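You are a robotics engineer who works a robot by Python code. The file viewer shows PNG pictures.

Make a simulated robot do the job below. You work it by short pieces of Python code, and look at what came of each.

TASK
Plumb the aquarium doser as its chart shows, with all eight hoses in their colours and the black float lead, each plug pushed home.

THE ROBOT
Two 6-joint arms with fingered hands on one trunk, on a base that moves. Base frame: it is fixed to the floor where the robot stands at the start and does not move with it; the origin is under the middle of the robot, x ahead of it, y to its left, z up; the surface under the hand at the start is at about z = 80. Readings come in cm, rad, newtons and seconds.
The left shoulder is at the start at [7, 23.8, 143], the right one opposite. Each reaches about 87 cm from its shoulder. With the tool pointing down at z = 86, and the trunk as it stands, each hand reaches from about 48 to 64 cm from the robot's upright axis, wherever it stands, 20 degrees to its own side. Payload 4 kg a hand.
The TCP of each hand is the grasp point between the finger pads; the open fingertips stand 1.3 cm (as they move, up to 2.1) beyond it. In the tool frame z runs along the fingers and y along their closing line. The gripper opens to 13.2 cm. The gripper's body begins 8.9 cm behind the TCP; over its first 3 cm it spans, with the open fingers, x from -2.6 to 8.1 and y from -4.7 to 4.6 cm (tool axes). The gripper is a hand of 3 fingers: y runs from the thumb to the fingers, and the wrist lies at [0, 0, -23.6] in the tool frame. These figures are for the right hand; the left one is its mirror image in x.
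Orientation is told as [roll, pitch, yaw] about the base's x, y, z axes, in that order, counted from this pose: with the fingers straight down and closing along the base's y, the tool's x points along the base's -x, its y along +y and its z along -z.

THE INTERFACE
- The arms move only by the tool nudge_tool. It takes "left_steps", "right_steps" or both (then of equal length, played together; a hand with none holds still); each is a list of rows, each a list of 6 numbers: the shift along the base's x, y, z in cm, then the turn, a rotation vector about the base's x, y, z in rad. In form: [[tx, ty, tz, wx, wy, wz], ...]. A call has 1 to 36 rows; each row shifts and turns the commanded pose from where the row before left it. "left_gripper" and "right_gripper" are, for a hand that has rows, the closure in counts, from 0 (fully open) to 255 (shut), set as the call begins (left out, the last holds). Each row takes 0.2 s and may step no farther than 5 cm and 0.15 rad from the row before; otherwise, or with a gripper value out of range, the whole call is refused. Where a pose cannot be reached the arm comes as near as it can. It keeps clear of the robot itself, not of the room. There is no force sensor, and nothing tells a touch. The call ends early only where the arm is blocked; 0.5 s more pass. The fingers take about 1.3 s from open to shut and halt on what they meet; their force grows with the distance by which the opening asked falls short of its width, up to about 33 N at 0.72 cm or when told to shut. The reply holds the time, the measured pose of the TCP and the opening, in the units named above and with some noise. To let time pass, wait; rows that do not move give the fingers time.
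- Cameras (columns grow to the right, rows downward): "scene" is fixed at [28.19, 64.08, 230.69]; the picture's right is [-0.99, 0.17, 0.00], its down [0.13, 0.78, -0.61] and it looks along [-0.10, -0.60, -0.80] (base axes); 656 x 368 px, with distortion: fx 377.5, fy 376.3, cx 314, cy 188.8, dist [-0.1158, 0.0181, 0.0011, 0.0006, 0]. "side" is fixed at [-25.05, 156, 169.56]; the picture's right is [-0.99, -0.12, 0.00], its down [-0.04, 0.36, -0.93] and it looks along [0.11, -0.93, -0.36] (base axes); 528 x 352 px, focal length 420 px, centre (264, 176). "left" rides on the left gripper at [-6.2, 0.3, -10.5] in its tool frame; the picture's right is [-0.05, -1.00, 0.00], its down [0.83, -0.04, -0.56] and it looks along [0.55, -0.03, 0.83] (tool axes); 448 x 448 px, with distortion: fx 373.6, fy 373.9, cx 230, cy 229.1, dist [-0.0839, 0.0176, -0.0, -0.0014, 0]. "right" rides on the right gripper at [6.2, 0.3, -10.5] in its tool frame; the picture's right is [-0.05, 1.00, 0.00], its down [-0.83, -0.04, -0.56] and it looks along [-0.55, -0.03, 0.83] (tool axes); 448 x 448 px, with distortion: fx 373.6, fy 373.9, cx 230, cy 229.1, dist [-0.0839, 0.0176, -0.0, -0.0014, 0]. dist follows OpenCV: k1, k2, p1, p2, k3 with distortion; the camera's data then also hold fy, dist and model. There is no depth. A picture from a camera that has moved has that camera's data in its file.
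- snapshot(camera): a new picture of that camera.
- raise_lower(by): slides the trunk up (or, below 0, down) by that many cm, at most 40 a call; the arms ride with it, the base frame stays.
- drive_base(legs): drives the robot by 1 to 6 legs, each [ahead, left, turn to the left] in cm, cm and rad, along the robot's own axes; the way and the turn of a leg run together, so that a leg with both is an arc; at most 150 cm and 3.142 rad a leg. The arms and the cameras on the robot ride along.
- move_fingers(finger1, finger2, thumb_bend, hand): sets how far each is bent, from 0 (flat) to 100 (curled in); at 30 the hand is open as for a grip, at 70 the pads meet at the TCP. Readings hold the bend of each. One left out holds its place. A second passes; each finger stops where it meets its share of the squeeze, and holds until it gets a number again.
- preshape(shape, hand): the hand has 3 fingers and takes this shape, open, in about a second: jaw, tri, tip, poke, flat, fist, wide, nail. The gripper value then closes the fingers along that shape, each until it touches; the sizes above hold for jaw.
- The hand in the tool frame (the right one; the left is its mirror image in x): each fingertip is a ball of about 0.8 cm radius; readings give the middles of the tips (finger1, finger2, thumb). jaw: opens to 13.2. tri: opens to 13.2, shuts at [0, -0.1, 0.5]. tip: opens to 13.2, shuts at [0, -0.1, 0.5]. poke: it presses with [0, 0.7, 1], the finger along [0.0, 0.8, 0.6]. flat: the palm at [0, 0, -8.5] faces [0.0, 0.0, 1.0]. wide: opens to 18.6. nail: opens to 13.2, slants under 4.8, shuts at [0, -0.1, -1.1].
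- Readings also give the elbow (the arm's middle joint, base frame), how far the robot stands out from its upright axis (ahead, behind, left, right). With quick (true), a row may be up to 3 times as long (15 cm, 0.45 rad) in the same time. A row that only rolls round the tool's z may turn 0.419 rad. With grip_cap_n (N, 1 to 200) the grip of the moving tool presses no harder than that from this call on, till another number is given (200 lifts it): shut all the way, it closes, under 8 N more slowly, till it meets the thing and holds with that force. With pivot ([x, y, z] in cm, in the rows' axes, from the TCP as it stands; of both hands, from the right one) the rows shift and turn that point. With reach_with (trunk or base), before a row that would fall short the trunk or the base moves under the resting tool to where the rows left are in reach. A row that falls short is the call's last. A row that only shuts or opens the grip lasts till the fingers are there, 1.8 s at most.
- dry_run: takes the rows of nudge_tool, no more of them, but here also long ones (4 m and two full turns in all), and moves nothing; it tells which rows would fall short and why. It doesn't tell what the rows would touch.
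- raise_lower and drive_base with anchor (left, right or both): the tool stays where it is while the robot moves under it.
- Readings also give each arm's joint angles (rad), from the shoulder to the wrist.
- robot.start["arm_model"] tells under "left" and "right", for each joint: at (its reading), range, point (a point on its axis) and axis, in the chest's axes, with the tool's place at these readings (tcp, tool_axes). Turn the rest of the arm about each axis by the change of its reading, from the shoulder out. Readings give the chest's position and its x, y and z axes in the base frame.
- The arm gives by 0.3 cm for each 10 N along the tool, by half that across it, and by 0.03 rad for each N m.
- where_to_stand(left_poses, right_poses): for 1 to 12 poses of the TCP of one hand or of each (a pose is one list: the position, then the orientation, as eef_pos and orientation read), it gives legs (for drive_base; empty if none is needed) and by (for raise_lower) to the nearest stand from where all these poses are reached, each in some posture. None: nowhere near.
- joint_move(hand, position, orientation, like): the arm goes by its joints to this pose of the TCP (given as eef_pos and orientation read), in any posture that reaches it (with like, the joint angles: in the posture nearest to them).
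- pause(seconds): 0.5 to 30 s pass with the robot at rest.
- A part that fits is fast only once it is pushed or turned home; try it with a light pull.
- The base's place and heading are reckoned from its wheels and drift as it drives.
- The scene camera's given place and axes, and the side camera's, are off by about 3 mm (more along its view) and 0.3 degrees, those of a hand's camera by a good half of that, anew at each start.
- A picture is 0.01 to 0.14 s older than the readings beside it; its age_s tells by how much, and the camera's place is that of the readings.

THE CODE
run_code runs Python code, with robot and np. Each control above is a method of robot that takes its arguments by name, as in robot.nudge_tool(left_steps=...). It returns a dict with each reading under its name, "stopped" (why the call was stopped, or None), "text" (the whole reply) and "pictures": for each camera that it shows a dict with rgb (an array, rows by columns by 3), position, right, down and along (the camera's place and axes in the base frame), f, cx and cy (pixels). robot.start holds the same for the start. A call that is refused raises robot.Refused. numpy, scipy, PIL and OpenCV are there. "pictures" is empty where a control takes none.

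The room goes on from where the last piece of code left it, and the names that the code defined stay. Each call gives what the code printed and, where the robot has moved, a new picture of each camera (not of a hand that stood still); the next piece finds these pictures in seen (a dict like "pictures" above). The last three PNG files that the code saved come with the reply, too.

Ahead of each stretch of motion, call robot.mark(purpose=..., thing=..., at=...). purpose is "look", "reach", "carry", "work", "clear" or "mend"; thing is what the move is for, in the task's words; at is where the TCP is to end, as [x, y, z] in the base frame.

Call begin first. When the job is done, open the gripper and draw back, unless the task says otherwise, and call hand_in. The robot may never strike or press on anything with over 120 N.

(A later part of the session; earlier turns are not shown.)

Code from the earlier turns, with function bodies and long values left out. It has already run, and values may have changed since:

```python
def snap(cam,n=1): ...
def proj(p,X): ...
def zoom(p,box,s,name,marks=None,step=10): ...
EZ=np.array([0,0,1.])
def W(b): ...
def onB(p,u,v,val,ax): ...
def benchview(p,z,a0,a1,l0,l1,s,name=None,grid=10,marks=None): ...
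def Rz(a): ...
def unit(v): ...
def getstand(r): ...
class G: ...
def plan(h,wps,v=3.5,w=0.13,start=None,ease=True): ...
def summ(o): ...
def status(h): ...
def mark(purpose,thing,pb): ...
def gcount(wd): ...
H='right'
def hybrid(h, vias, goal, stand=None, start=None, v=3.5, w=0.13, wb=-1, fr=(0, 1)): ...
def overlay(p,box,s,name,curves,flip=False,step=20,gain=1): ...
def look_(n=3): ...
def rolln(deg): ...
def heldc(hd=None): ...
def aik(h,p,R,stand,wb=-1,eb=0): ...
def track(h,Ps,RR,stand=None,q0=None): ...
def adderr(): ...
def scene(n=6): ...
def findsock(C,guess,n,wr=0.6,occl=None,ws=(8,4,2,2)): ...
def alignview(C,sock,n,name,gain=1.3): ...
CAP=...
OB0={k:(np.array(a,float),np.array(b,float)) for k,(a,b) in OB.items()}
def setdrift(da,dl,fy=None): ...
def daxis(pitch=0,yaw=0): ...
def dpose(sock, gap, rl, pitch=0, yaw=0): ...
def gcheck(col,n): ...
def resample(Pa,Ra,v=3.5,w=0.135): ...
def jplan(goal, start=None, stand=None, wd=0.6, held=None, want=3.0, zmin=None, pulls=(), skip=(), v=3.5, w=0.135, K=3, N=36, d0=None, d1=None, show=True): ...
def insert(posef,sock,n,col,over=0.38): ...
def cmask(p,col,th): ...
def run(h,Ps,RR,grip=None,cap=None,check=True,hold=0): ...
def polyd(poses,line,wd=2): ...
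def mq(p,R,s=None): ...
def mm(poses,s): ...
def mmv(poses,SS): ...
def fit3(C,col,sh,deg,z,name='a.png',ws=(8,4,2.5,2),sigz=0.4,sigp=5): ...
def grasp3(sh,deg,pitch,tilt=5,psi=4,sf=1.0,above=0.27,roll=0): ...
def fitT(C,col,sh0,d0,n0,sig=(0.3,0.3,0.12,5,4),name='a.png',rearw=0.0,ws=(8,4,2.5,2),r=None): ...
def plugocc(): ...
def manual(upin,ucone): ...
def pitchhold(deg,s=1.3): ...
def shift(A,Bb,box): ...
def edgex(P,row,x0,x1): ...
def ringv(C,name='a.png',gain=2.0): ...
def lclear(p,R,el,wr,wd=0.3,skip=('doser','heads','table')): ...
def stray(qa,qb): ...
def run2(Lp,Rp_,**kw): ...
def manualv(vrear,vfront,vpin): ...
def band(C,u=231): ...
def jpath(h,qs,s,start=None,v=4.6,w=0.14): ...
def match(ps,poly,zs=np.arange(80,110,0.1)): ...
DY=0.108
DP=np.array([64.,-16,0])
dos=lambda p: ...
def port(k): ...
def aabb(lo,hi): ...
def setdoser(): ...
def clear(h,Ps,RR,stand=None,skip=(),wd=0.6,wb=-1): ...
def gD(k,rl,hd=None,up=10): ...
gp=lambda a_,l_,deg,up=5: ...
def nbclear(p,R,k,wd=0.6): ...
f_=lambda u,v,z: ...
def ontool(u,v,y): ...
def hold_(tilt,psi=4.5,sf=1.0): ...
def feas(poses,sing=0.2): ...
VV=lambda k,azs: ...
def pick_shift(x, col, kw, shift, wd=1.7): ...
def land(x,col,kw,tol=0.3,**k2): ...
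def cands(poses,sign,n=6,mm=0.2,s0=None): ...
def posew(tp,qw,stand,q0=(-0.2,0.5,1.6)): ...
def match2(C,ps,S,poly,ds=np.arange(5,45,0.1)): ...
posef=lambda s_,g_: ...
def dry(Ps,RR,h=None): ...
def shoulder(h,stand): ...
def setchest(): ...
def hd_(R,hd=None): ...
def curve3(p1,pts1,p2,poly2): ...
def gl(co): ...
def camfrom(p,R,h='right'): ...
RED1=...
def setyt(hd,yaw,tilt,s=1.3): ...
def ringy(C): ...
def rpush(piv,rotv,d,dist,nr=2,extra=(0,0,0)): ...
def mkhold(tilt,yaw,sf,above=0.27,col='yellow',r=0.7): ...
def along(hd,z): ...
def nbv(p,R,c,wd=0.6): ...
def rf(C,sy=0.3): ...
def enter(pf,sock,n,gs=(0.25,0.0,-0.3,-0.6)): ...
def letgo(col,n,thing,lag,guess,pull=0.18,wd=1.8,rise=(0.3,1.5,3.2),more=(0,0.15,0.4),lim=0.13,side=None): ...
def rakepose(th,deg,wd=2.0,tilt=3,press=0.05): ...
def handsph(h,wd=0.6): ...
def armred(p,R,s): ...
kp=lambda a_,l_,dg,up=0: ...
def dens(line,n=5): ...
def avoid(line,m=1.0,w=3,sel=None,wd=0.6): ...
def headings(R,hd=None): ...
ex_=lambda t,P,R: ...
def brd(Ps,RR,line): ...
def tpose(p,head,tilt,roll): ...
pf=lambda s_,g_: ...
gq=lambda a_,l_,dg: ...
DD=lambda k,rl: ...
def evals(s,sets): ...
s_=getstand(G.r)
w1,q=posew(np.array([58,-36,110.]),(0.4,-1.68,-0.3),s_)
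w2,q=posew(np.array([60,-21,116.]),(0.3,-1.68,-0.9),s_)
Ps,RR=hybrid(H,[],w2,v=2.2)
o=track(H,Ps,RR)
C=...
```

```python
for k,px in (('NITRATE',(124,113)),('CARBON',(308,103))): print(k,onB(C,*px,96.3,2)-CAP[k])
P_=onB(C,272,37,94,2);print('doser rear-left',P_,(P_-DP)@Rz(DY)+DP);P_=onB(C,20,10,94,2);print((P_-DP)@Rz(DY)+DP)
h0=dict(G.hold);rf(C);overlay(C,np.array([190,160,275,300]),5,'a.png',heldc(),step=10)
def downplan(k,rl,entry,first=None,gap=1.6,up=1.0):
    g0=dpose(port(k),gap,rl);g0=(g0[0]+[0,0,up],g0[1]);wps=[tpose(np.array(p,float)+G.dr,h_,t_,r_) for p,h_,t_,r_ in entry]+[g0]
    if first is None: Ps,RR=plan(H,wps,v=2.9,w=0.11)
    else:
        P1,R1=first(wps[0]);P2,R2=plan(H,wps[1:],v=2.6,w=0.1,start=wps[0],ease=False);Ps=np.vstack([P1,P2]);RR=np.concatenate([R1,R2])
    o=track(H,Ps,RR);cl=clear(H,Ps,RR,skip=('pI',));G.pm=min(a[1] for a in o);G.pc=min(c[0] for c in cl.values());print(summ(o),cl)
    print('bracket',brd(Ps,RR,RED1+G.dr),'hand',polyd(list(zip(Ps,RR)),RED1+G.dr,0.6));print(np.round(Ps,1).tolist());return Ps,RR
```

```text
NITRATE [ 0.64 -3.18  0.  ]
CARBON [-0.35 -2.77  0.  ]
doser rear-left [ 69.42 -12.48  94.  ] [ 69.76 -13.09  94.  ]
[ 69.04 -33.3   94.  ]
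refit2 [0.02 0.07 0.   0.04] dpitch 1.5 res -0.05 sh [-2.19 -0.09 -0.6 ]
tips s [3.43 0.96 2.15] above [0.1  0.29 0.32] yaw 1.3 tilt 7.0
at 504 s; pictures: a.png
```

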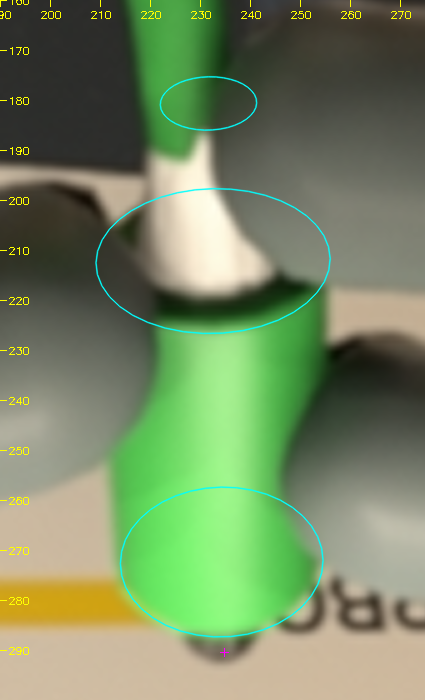

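```python
setdrift(-0.3,-1.95,0.068);manual(233.7,228.8)
entry=[((56.3,-27.3,96),14,1,3),((55.1,-27,91.5),10,0,4),((55.0,-25.3,88.6),6,3,11)]
fs=lambda w_:jplan(w_,skip=('pI',),want=2.0,held=G.hold,d1=[-0.3,0,-1],K=3,v=3.2,show=False)
Ps,RR=downplan('out2',20,entry,fs)
print(np.round(headings(RR)))
```

```text
manual [-0.04  0.01]
tips s [3.42 0.95 2.16] above [0.1  0.29 0.32] yaw 0.8 tilt 7.0
rows 13 minmargin 0.32@2 maxstep 0.19 endq [ 0.21  0.1   1.15 -0.27 -1.48 -0.9 ] elbowz 117 {'FR': (3.0, 12, 21), 'heads': (1.18, 10, 9), 'doser': (2.07, 8, 1)}
bracket [17.1 15.1 13.1 11.2  9.3  7.5  5.7  4.8  2.5  1.4  1.3  1.9  2.1] hand [15.8 13.2 10.8  8.5  6.9  5.5  4.7  4.6  2.6  0.9  0.9  1.  -0.9]
[[59.7, -21.7, 114.4], [59.2, -23.1, 111.6], [58.6, -24.4, 108.8], [58.1, -25.8, 106.0], [57.5, -27.3, 103.3], [57.0, -28.6, 100.4], [56.4, -29.2, 97.4], [56.0, -29.2, 96.0], [55.1, -29.2, 93.4], [54.8, -28.9, 91.1], [54.7, -27.6, 89.2], [54.5, -26.5, 87.2], [54.0, -25.6, 85.3]]
[16. 16. 15. 15. 15. 14. 13. 13. 11.  8.  5.  4.  4.]
at 504 s; pictures: none, as the robot has not moved
```

```python
if G.pm>0.1 and G.pc>0.5 and dry(Ps,RR):
    run(H,Ps,RR);status(H);adderr();C=look_(8)
    overlay(C,np.array([0,0,448,448]),2,'a.png',[proj(C,W(port(k))) for k in('out2','in3','in2')]+heldc(),step=40,gain=1.3)
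    sc=scene(12);zoom(sc,(175,115,280,260),7,'b.png',step=10)
    sd=snap('side',12);zoom(sd,(135,120,220,210),9,'c.png',step=10)
```

```text
t=507.8 right [ 54.02 -25.7   85.43] err [ 0.02 -0.06  0.15] [0.012, 0.005, -0.002] w 0.32 q [ 0.2   0.1   1.17 -0.25 -1.48 -0.9 ] tips [[1.19, 0.77, -1.12], [-1.29, 1.09, -1.0], [-0.06, -1.21, -1.18]]
at 508 s; pictures: scene, right, side, a.png, b.png, c.png
```

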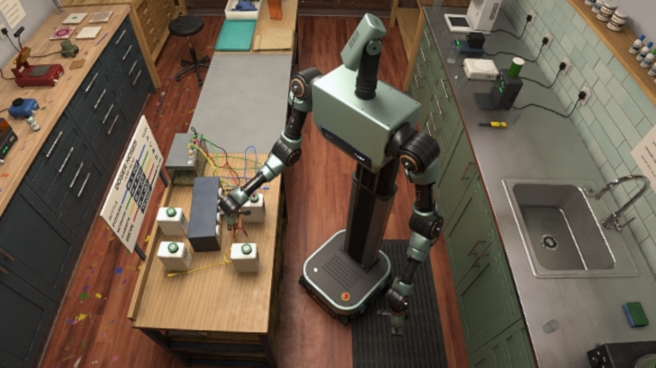

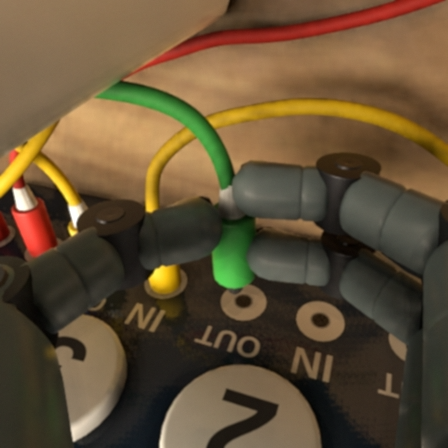

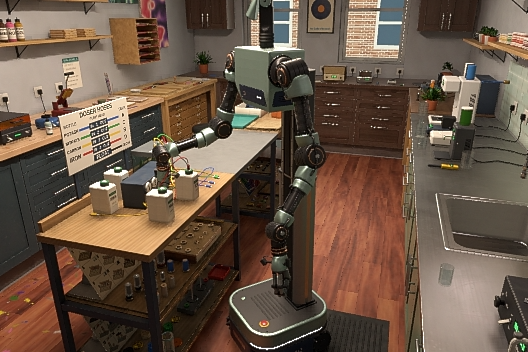

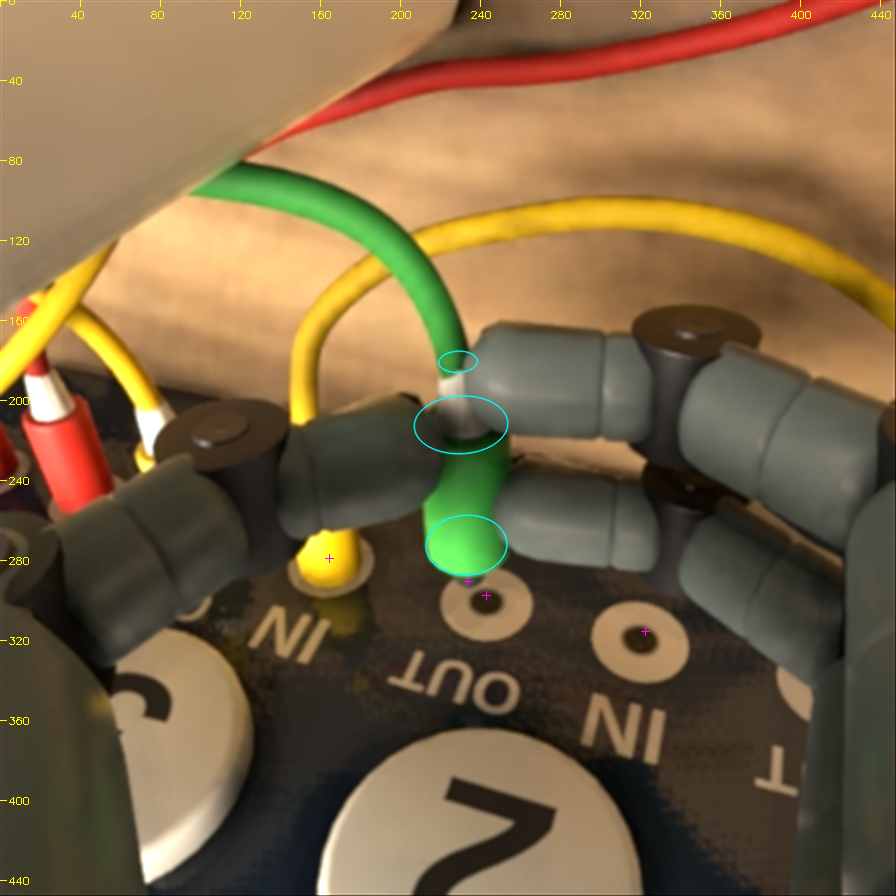

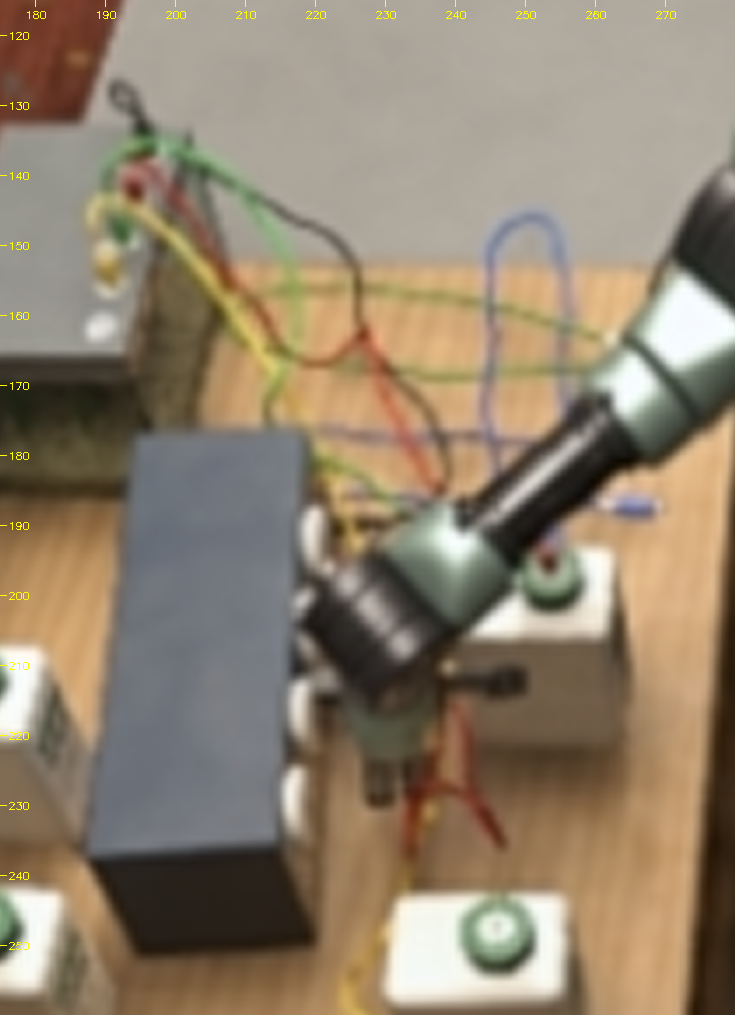

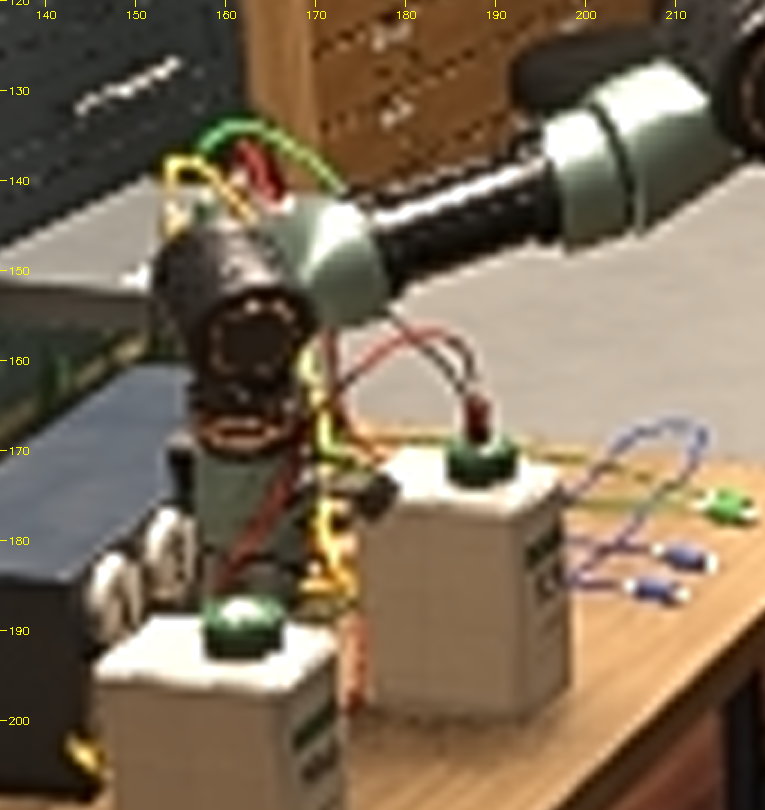

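```python
n=-daxis();d_=daxis();lat=np.cross(EZ,d_);RL=20
C=look_(10);rf(C)
s,E=findsock(C,onB(C,243,301.5,85.2,2),n,wr=0.5,occl=plugocc(),ws=(4,2,2));print(s)
s2_,E=findsock(C,onB(C,320,320,85.2,2),n,wr=0.5,occl=None,ws=(4,2,2));print(s2_,(s-s2_))
sock=s.copy();pf=lambda s_,g_:dpose(s_,g_,RL)
g1=pf(sock,0.5);Ps,RR=plan(H,[g1],v=0.7,w=0.04,ease=False);print(clear(H,Ps,RR,skip=('pI','table')))
run(H,Ps,RR);status(H);adderr()
C=look_(10);rf(C);s,E=findsock(C,sock,n,wr=0.7,occl=plugocc(),ws=(6,3,2,2));print(s);alignview(C,s,n,'a.png',gain=1.6);
```

```text
refit2 [0.   0.03 0.   0.1 ] dpitch 1.4 res 0.02 sh [-2.2  -0.1  -0.64]
tips s [3.43 0.95 2.17] above [0.15 0.27 0.33] yaw 0.7 tilt 5.6
ring [ 58.99 -25.19  85.18   0.97] by radius [ 59.08 -25.21  85.11] res 0.05 n 38
[ 59.03 -25.2   85.14]
ring [ 58.7  -22.    85.2    0.97] by radius [ 58.84 -21.99  85.09] res 0.10 n 48
[ 58.77 -21.99  85.15] [ 0.26 -3.21 -0.  ]
{'FR': (3.2, 0, 21), 'heads': (0.67, 2, 11), 'doser': (1.16, 2, 5)}
t=509.6 right [ 55.41 -25.63  84.5 ] err [-0.03 -0.04  0.31] [0.012, -0.0, -0.003] w 0.32 q [ 0.28  0.12  1.03 -0.22 -1.43 -0.9 ] tips [[1.19, 0.77, -1.12], [-1.29, 1.09, -1.0], [-0.06, -1.21, -1.18]]
refit2 [-0.02  0.01  0.   -0.23] dpitch -0.4 res 0.00 sh [-2.18 -0.09 -0.63]
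tips s [3.42 0.95 2.15] above [0.14 0.28 0.33] yaw 0.9 tilt 6.0
ring [ 59.03 -25.2   85.14   0.98] by radius [ 59.06 -25.21  85.12] res 0.11 n 37
[ 59.05 -25.21  85.12]
gap 0.53 miss [-0.    0.01  0.03]
at 510 s; pictures: scene, right, side, a.png
```

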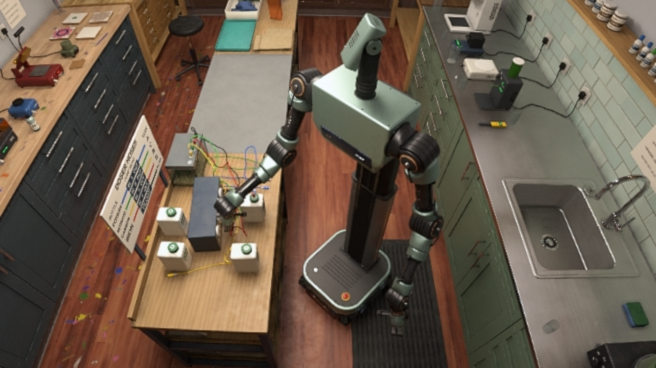

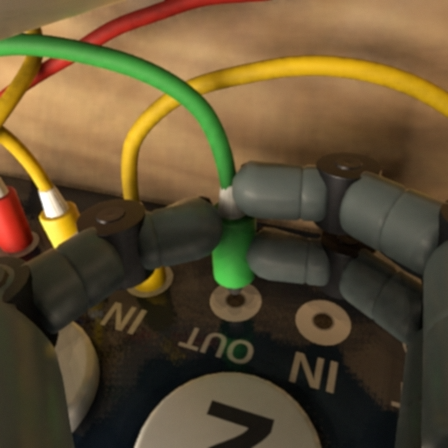

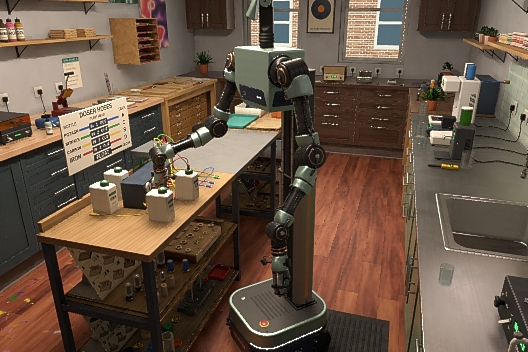

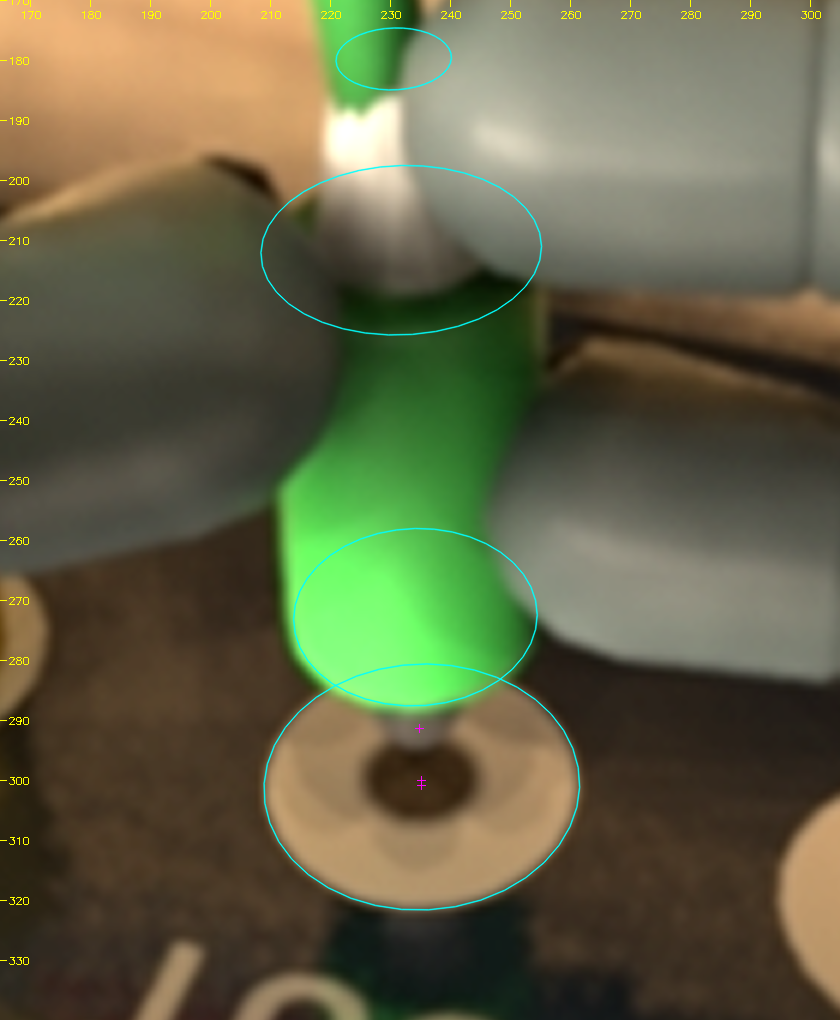

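```python
sock=s.copy();setdrift(*(sock-port('out2')+G.dr)[:2]);print(G.dr)
for rl in (14,16,18,20,24):
    for pt in (0,2):
        p,R=dpose(sock,-1,rl,pitch=pt);print(rl,pt,clear(H,[p],[R],skip=('pI','table','FR')),nbclear(p,R,'in3'))
```

```text
[ 0.1  -1.97  0.  ]
14 0 {'heads': (-0.03, 0, 11), 'doser': (0.05, 0, 5)} -0.08
14 2 {'heads': (0.08, 0, 11), 'doser': (0.06, 0, 5)} -0.18
16 0 {'heads': (-0.09, 0, 11), 'doser': (0.05, 0, 5)} 0.05
16 2 {'heads': (0.02, 0, 11), 'doser': (0.06, 0, 5)} -0.05
18 0 {'heads': (-0.15, 0, 13), 'doser': (0.05, 0, 5)} 0.17
18 2 {'heads': (-0.02, 0, 11), 'doser': (0.05, 0, 5)} 0.07
20 0 {'heads': (-0.32, 0, 13), 'doser': (0.05, 0, 5)} 0.29
20 2 {'heads': (-0.14, 0, 13), 'doser': (0.05, 0, 5)} 0.19
24 0 {'heads': (-0.45, 0, 13), 'doser': (0.05, 0, 5)} 0.54
24 2 {'heads': (-0.25, 0, 13), 'doser': (0.04, 0, 5)} 0.44
at 510 s; pictures: none, as the robot has not moved
```

```python
RL=18;pf=lambda s_,g_:dpose(s_,g_,RL,pitch=0.5)
mark('work','green hose plug into OUT 2',pf(sock,-1)[0])
C,s,gap,miss=enter(pf,sock,n,gs=(0.35,0.1,-0.2,-0.5))
```

```text
t=510.7 right [ 56.3  -25.72  84.25] err [-0.19 -0.18  0.15] [0.009, 0.004, -0.003] w 0.31 q [ 0.28  0.14  1.02 -0.19 -1.4  -0.92] tips [[1.19, 0.77, -1.12], [-1.29, 1.09, -1.0], [-0.06, -1.21, -1.18]]
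refit2 [-0.   -0.05  0.   -0.46] dpitch 0.6 res -0.01 sh [-2.19 -0.14 -0.64]
tips s [3.43 0.96 2.14] above [0.16 0.27 0.34] yaw 1.4 tilt 5.4
ring [ 59.05 -25.2   85.34   0.96] by radius [ 59.24 -25.24  85.19] res 0.10 n 31
gap -0.36 miss [ 0.   -0.01 -0.06]
slip [-0.   -0.05 -0.02] lag 0.14
at 511 s; pictures: scene, right, side, b.png
```

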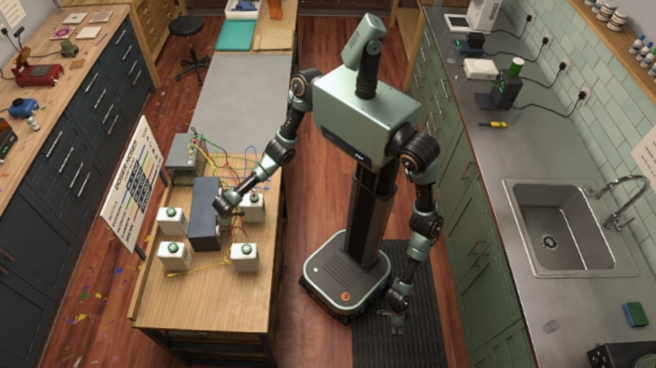

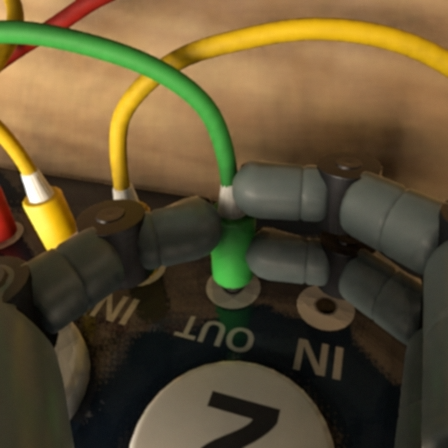

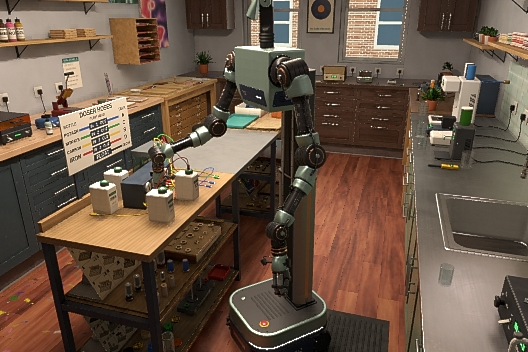

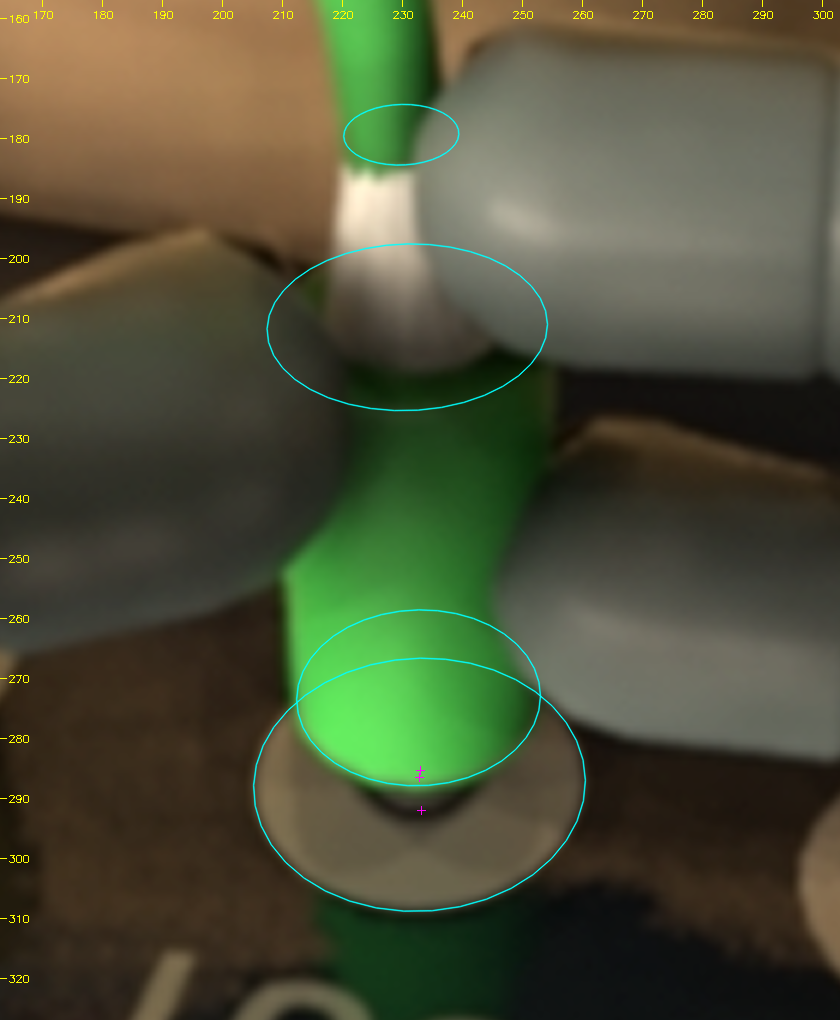

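```python
nr=rolln(RL);axu=-unit(np.cross(nr,d_))
rpush(s.copy(),axu*np.radians(1.0),d_,1+gap+0.3,nr=3,extra=-miss*0.6)
C,x,y=gcheck('green',n);print('lag',(x[:3]-sock)@d_)
sc2=scene(8);print(edgex(sc2,215,186,200))
```

```text
t=511.7 right [ 56.95 -25.61  84.16] err [-0.49 -0.13  0.07] [0.006, 0.012, -0.002] w 0.3 q [ 0.3   0.14  0.98 -0.2  -1.37 -0.92] tips [[1.19, 0.77, -1.12], [-1.2, 1.15, -1.11], [-0.06, -1.21, -1.18]]
refit2 [-0.   -0.05  0.   -1.77] dpitch 0.6 res -0.01 sh [-2.19 -0.19 -0.66]
tips s [3.45 1.1  2.11] above [0.18 0.37 0.34] yaw 3.1 tilt 4.7
ring [ 59.59 -25.24  85.2    0.99] gap 0.109 lat 0.007 r 0.696 yaw 2.0 rms 0.27
lag 0.5296002418667558
189.46
at 512 s; pictures: scene, right, side, a.png
```

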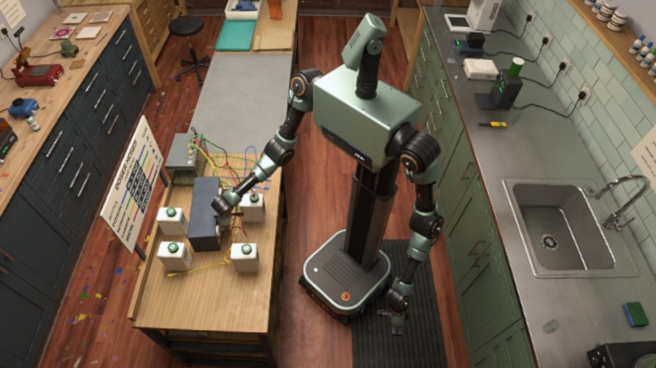

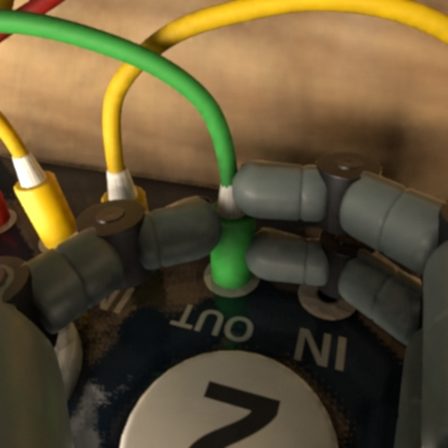

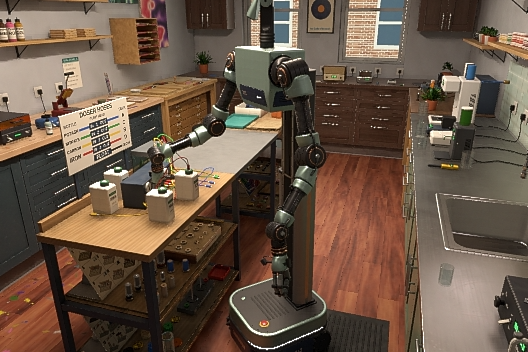

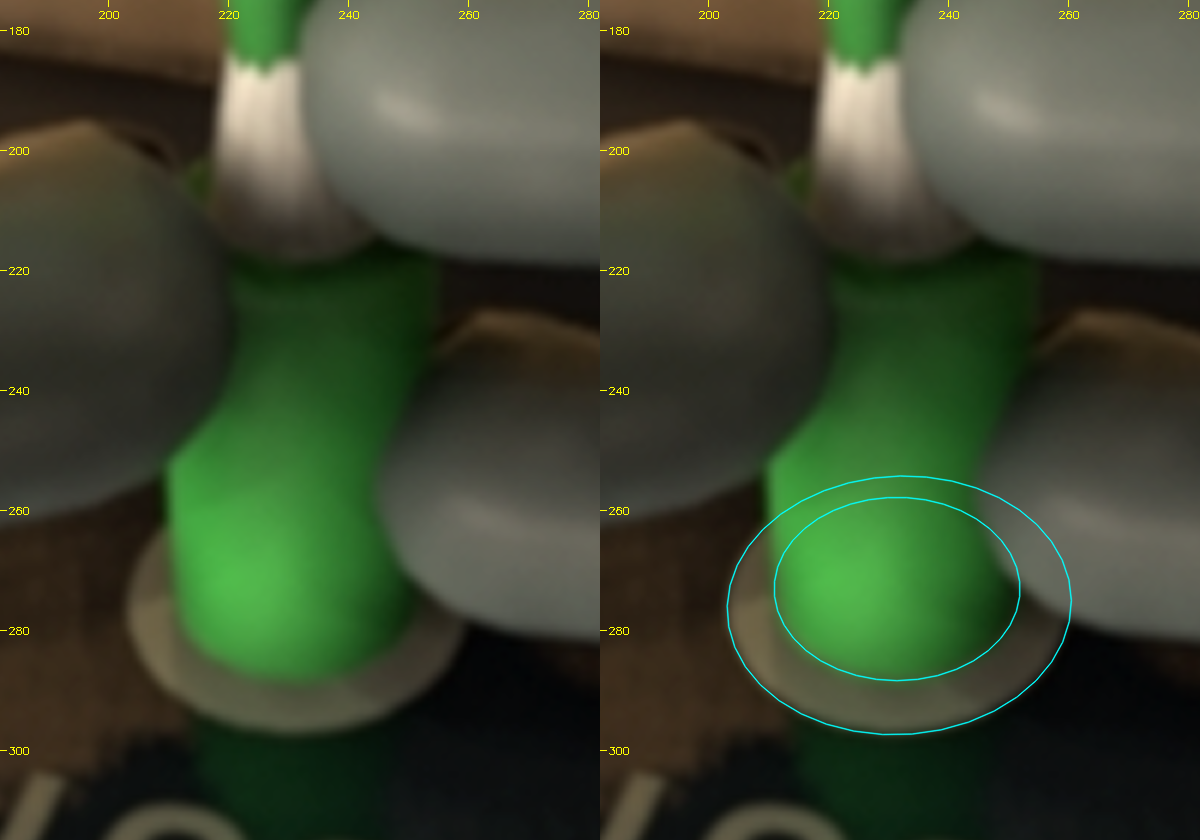

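```python
rpush(x[:3].copy(),nr*np.radians(1.7)+axu*np.radians(0.5),d_,0.15,nr=2)
C,x,y=gcheck('green',n);print('lag',(x[:3]-sock)@d_)
sc2=scene(8);print(edgex(sc2,215,186,200),edgex(sc2,232,183,197))
```

```text
t=512.4 right [ 56.97 -25.66  84.18] err [-0.63 -0.13  0.09] [0.01, 0.008, -0.011] w 0.3 q [ 0.3   0.14  0.99 -0.2  -1.37 -0.94] tips [[1.19, 0.77, -1.12], [-1.25, 1.08, -1.05], [-0.06, -1.21, -1.18]]
refit2 [-0.01 -0.    0.   -0.18] dpitch -0.7 res 0.00 sh [-2.18 -0.19 -0.64]
tips s [3.45 1.04 2.1 ] above [0.16 0.32 0.34] yaw 3.3 tilt 5.4
ring [ 59.73 -25.23  85.18   0.99] gap 0.111 lat 0.016 r 0.699 yaw 0.7 rms 0.27
lag 0.6724268008413309
189.45 187.53
at 512 s; pictures: scene, side, a.png
```

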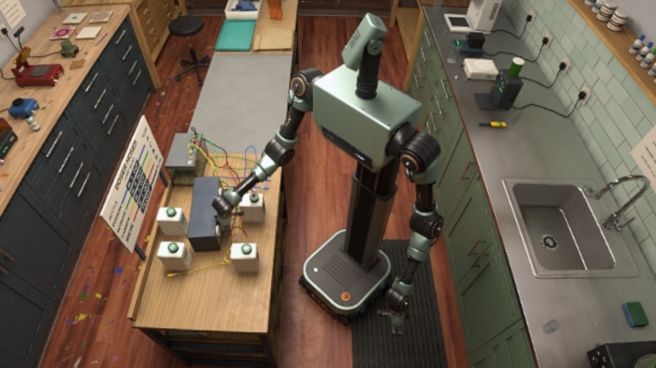

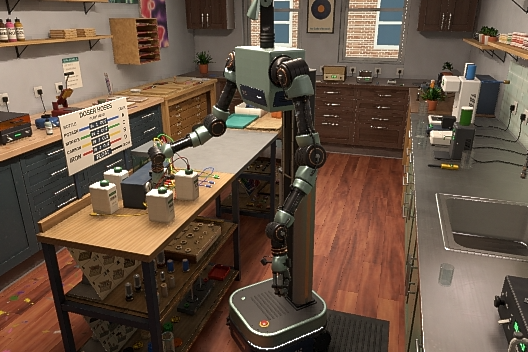

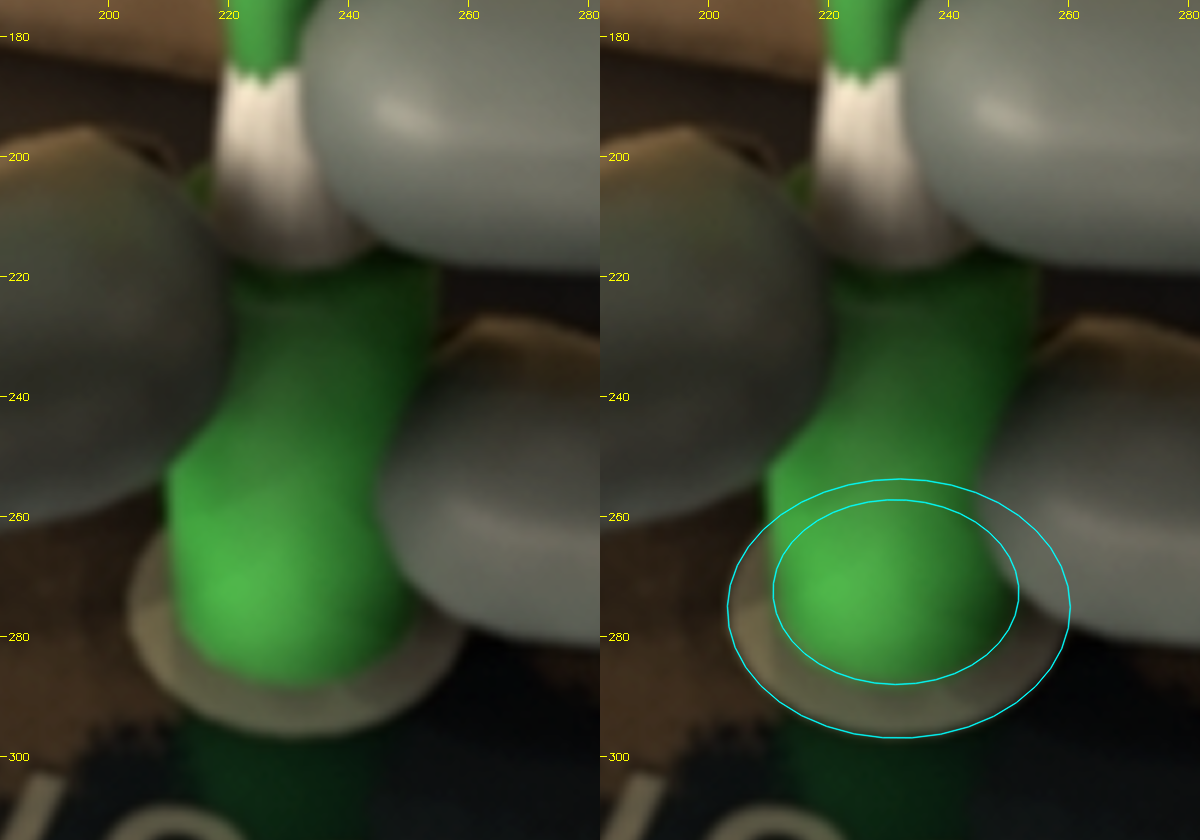

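```python
rpush(x[:3].copy(),-axu*np.radians(2.5),d_,-0.03,nr=2,extra=nr*0.04)
C,x,y=gcheck('green',n);print('lag',(x[:3]-sock)@d_)
sc2=scene(8);print(edgex(sc2,215,186,200),edgex(sc2,232,183,197))
```

```text
t=513.2 right [ 57.01 -25.64  84.34] err [-0.52 -0.15  0.12] [0.009, 0.008, -0.004] w 0.3 q [ 0.32  0.15  0.96 -0.16 -1.39 -0.95] tips [[1.19, 0.77, -1.12], [-1.22, 1.14, -1.1], [-0.06, -1.21, -1.18]]
refit2 [ 0.01  0.01  0.   -0.  ] dpitch 0.7 res -0.02 sh [-2.19 -0.18 -0.66]
tips s [3.46 1.08 2.11] above [0.18 0.36 0.34] yaw 3.3 tilt 4.7
ring [ 59.7  -25.21  85.2    0.99] gap 0.052 lat 0.030 r 0.694 yaw 0.8 rms 0.32
lag 0.647197873975259
189.47 187.51
at 513 s; pictures: scene, side, a.png
```

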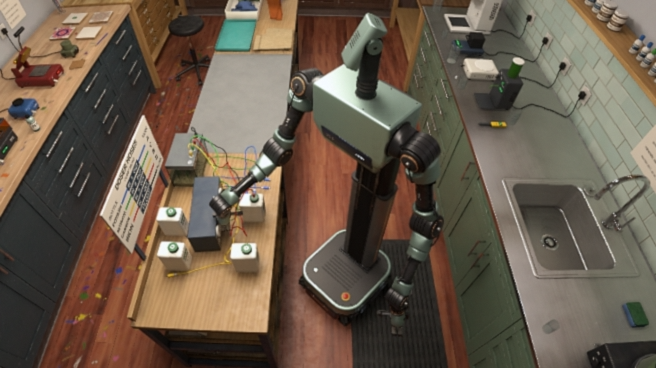

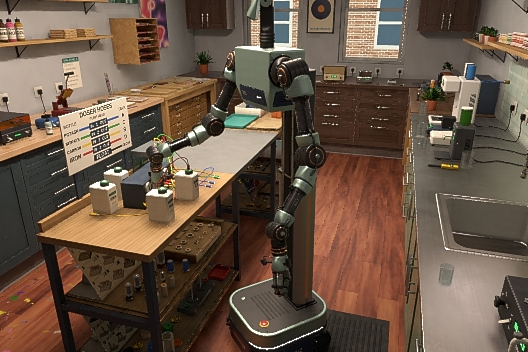

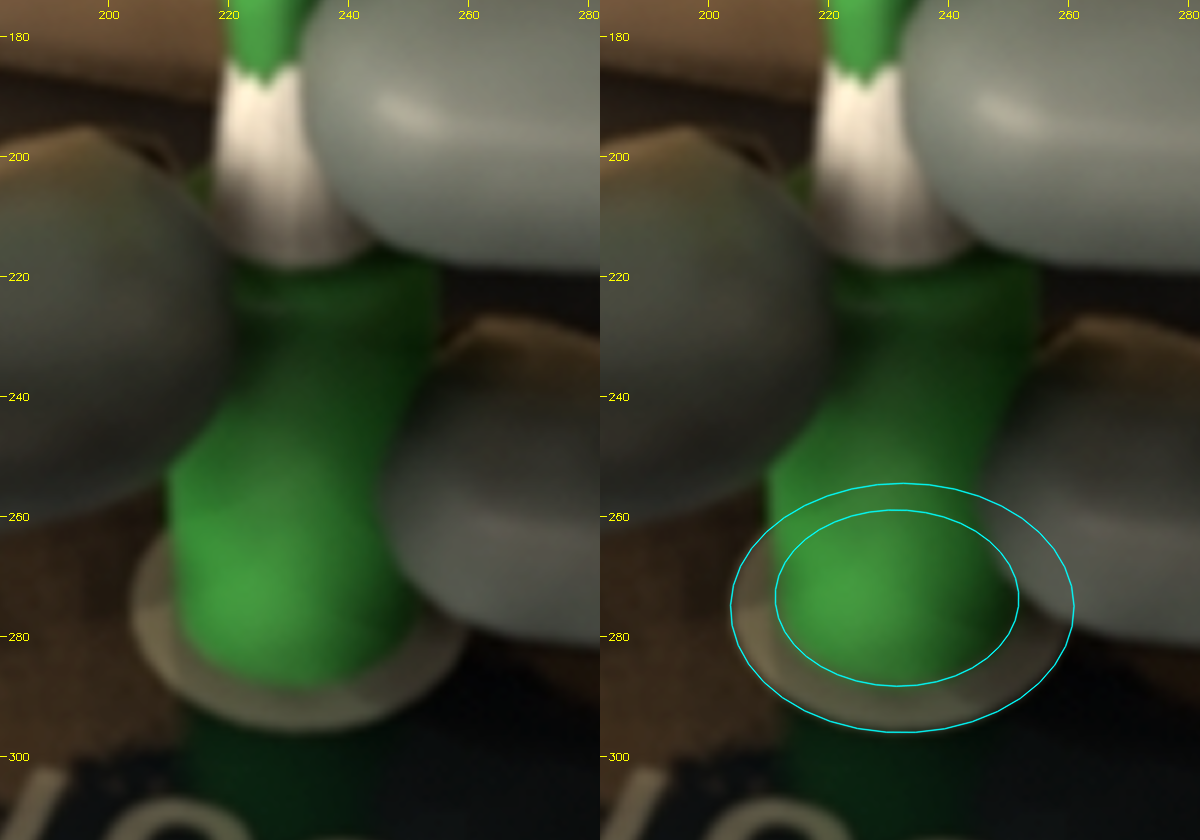

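```python
C=letgo('green',n,'green hose plug in OUT 2',0.62,sock,pull=0.12,rise=(0.3,1.3,2.6),more=(0.05,0.6,1.1))
sc=scene(16);benchview(sc,80.6,33,58,-78,-38,24,'b.png',grid=5)
```

```text
t=513.8 right [ 56.89 -25.77  84.36] err [ 0.1  -0.23  0.14] [0.01, 0.002, -0.0] w 0.3 q [ 0.3   0.15  0.99 -0.16 -1.4  -0.95] tips [[1.19, 0.77, -1.12], [-1.21, 1.1, -1.07], [-0.06, -1.21, -1.18]]
refit2 [-0.02  0.04  0.    0.84] dpitch -1.4 res -0.01 sh [-2.17 -0.14 -0.62]
tips s [3.43 1.06 2.11] above [0.13 0.34 0.33] yaw 2.5 tilt 6.2
ring [ 58.94 -25.23  85.15   0.99] gap 0.034 lat 0.032 r 0.696 yaw -0.3 rms 0.35
t=515.7 right [ 55.45 -24.89  86.84] err [-0.01 -0.05  0.15] [0.01, 0.0, -0.001] w 1.87 q [ 0.25  0.13  1.16 -0.18 -1.51 -0.96] tips [[1.24, 1.77, -1.15], [-1.2, 1.77, -1.15], [-0.04, -1.79, -1.23]]
ring [ 59.05 -25.27  85.14   0.98] gap 0.036 lat 0.031 r 0.708 yaw -0.9 rms 0.29
at 516 s; pictures: scene, right, side, a.png, b.png
```

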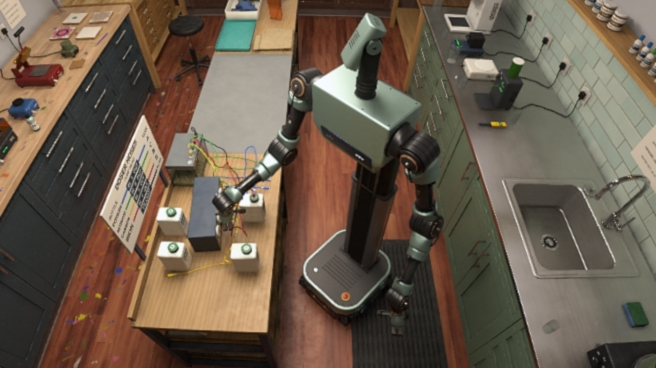

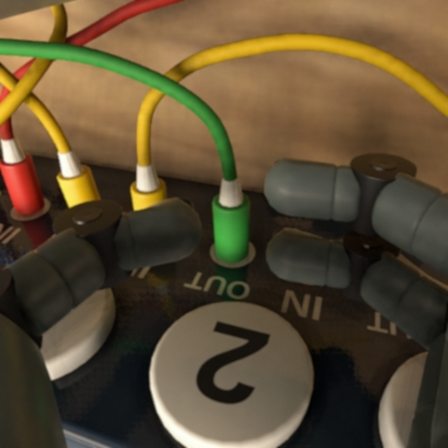

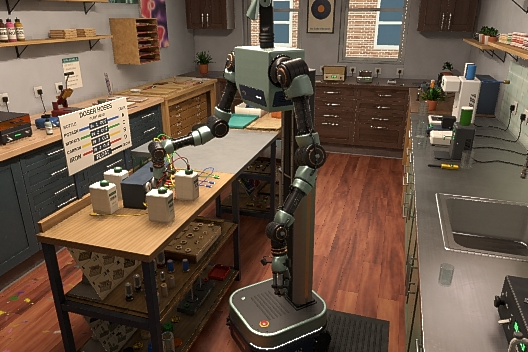

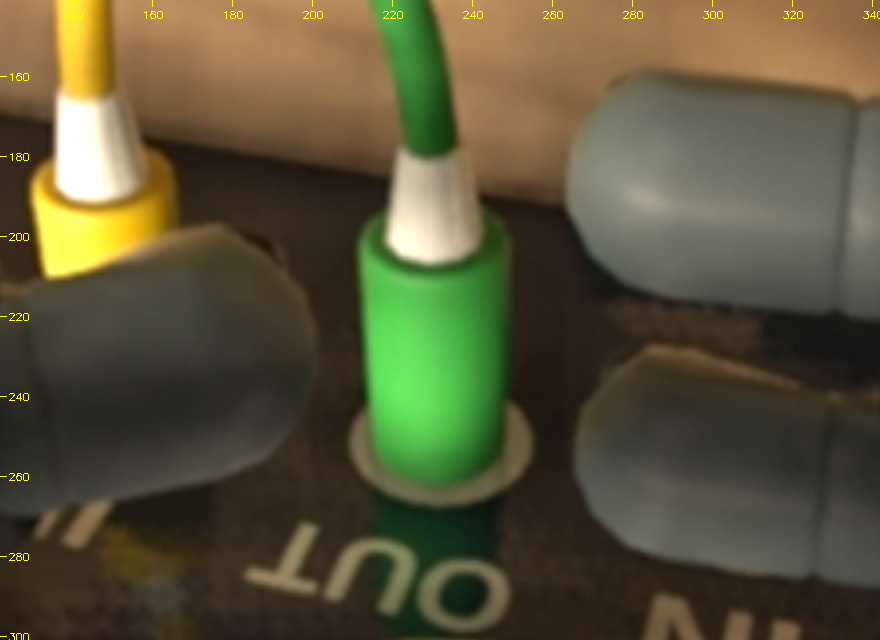

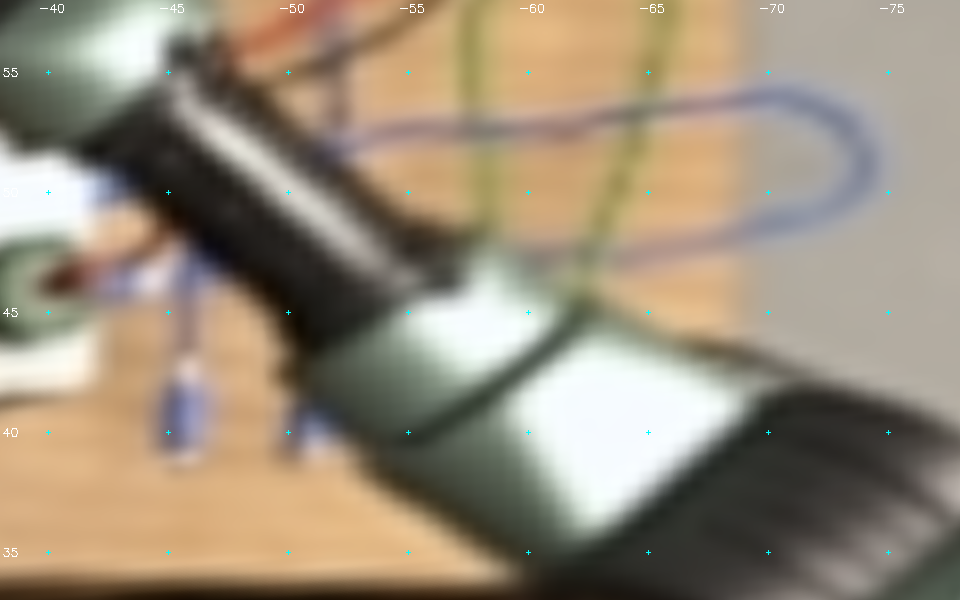

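```python
OB0['sp1']=(np.array([52.5,-58,80.]),np.array([72,-40,90.]));OB0['sp2']=(np.array([63,-66,80.]),np.array([77,-47,106.]));setdrift(-0.3,-2.0)
def outplan(goal,exitw,wd=2.2,**kw):
    wps=[tpose(np.array(p,float)+G.dr,h_,t_,r_) for p,h_,t_,r_ in exitw];P1,R1=plan(H,wps,v=3.2,w=0.12,ease=False)
    P2,R2=jplan(goal,start=wps[-1],wd=wd,d0=[0.3,-0.3,1],show=False,**kw);Ps=np.vstack([P1,P2]);RR=np.concatenate([R1,R2])
    o=track(H,Ps,RR);cl=clear(H,Ps,RR,skip=('pI','table'),wd=wd);G.pm=min(a[1] for a in o);G.pc=min(c[0] for c in cl.values());print(summ(o),cl)
    print('bracket',brd(Ps,RR,RED1+G.dr)[:12],'hand',polyd(list(zip(Ps,RR)),RED1+G.dr,wd)[:16]);print(np.round(Ps[::2]).astype(int).tolist());return Ps,RR
goal=tpose([42,-63.3,84.5],172,4,0);print(aik(H,*goal,getstand(G.r),-1)[:2])
exitw=[((55.1,-25,89.5),6,2,10),((55.1,-27,92),8,0,4),((56.3,-28,96.5),4,1,2)]
Ps,RR=outplan(goal,exitw,want=2.5,d1=[0,0,-1],K=5,v=4.0,w=0.14)
```

```text
(array([-0.96,  1.04,  1.47,  1.23, -0.6 ,  2.25]), np.float64(0.18781986305547216))
rows 29 minmargin 0.12@24 maxstep 0.23 endq [-0.96  1.04  1.47  1.23 -0.6   2.25] elbowz 117 {'sp1': (2.5, 18, 4), 'FR': (3.5, 1, 0), 'heads': (0.9, 0, 5), 'doser': (1.81, 0, 9)}
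bracket [0.7 0.8 2.4 5.1 5.  5.1 5.2 5.2 5.2 5.2 5.3 5.7] hand [1.  0.3 2.6 5.2 5.2 5.4 5.5 5.5 5.5 5.5 5.8 6.2 6.8 7.4 8.2 9.3]
[[55, -26, 89], [55, -30, 94], [56, -30, 97], [56, -31, 96], [55, -33, 96], [53, -36, 95], [51, -40, 95], [49, -44, 94], [47, -48, 92], [46, -51, 91], [44, -55, 90], [43, -59, 88], [42, -62, 87], [42, -63, 85], [42, -63, 84]]
at 516 s; pictures: none, as the robot has not moved
```

```python
def outplan(goal,exitw,wd=2.2,d0=(0,-1,0.5),**kw):
    wps=[tpose(np.array(p,float)+G.dr,h_,t_,r_) for p,h_,t_,r_ in exitw];P1,R1=plan(H,wps,v=3.2,w=0.12,ease=False)
    P2,R2=jplan(goal,start=wps[-1],wd=wd,d0=d0,show=False,**kw);Ps=np.vstack([P1,P2[1:]]);RR=np.concatenate([R1,R2[1:]])
    Ps,RR=resample(np.vstack([G.cmd[H][0],Ps]),np.concatenate([[G.cmd[H][1]],RR]),kw.get('v',3.8),kw.get('w',0.14))
    o=track(H,Ps,RR);cl=clear(H,Ps,RR,skip=('pI','table'),wd=wd);G.pm=min(a[1] for a in o);G.pc=min(c[0] for c in cl.values());print(summ(o),cl)
    print('bracket',brd(Ps,RR,RED1+G.dr)[:12],'hand',polyd(list(zip(Ps,RR)),RED1+G.dr,wd)[:16]);print(np.round(Ps[::2]).astype(int).tolist());return Ps,RR
exitw=[((55.1,-25,89.3),6,2,10),((55.1,-27,91.8),6,0,4),((56.0,-29,95.7),0,1,2)]
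Ps,RR=outplan(goal,exitw,want=2.5,d1=[0,0,-1],K=5,v=3.8,w=0.14,pulls=[(0.2,np.array([55,-38,97.5]),0.5)])
if G.pm>0.08 and G.pc>0.5 and dry(Ps,RR):
    mark('reach','green hose (second one)',[41,-63,80]);run(H,Ps,RR,grip=gcount(2.2));status(H);adderr();C=G.C=look_(4)
    overlay(C,np.array([0,0,448,448]),2,'a.png',[],step=40)
```

```text
rows 28 minmargin 0.12@22 maxstep 0.28 endq [-0.96  1.04  1.47  1.23 -0.6   2.25] elbowz 117 {'sp1': (2.5, 17, 4), 'FR': (3.6, 1, 0), 'heads': (0.68, 0, 9), 'doser': (1.63, 0, 9)}
bracket [1.  0.7 2.8 4.8 5.6 6.2 6.8 7.2 7.6 8.1 8.5 9.1] hand [ 1.6  0.2  3.   5.   5.8  6.5  7.2  7.7  8.1  8.5  9.   9.3  9.8 10.4 11.4 12.5]
[[55, -26, 88], [55, -30, 94], [56, -33, 97], [55, -36, 97], [54, -39, 97], [53, -43, 96], [51, -46, 95], [49, -49, 93], [47, -52, 92], [45, -55, 91], [44, -58, 89], [43, -61, 87], [42, -63, 86], [42, -63, 85]]
t=522.0 right [ 41.95 -63.41  84.55] err [-0.05 -0.11  0.05] [-0.012, 0.009, 0.001] w 2.11 q [-0.95  1.03  1.47  1.22 -0.63  2.26] tips [[1.23, 1.91, -1.12], [-1.22, 1.88, -1.05], [0.05, -2.03, -1.17]]
at 522 s; pictures: scene, right, side, a.png
```

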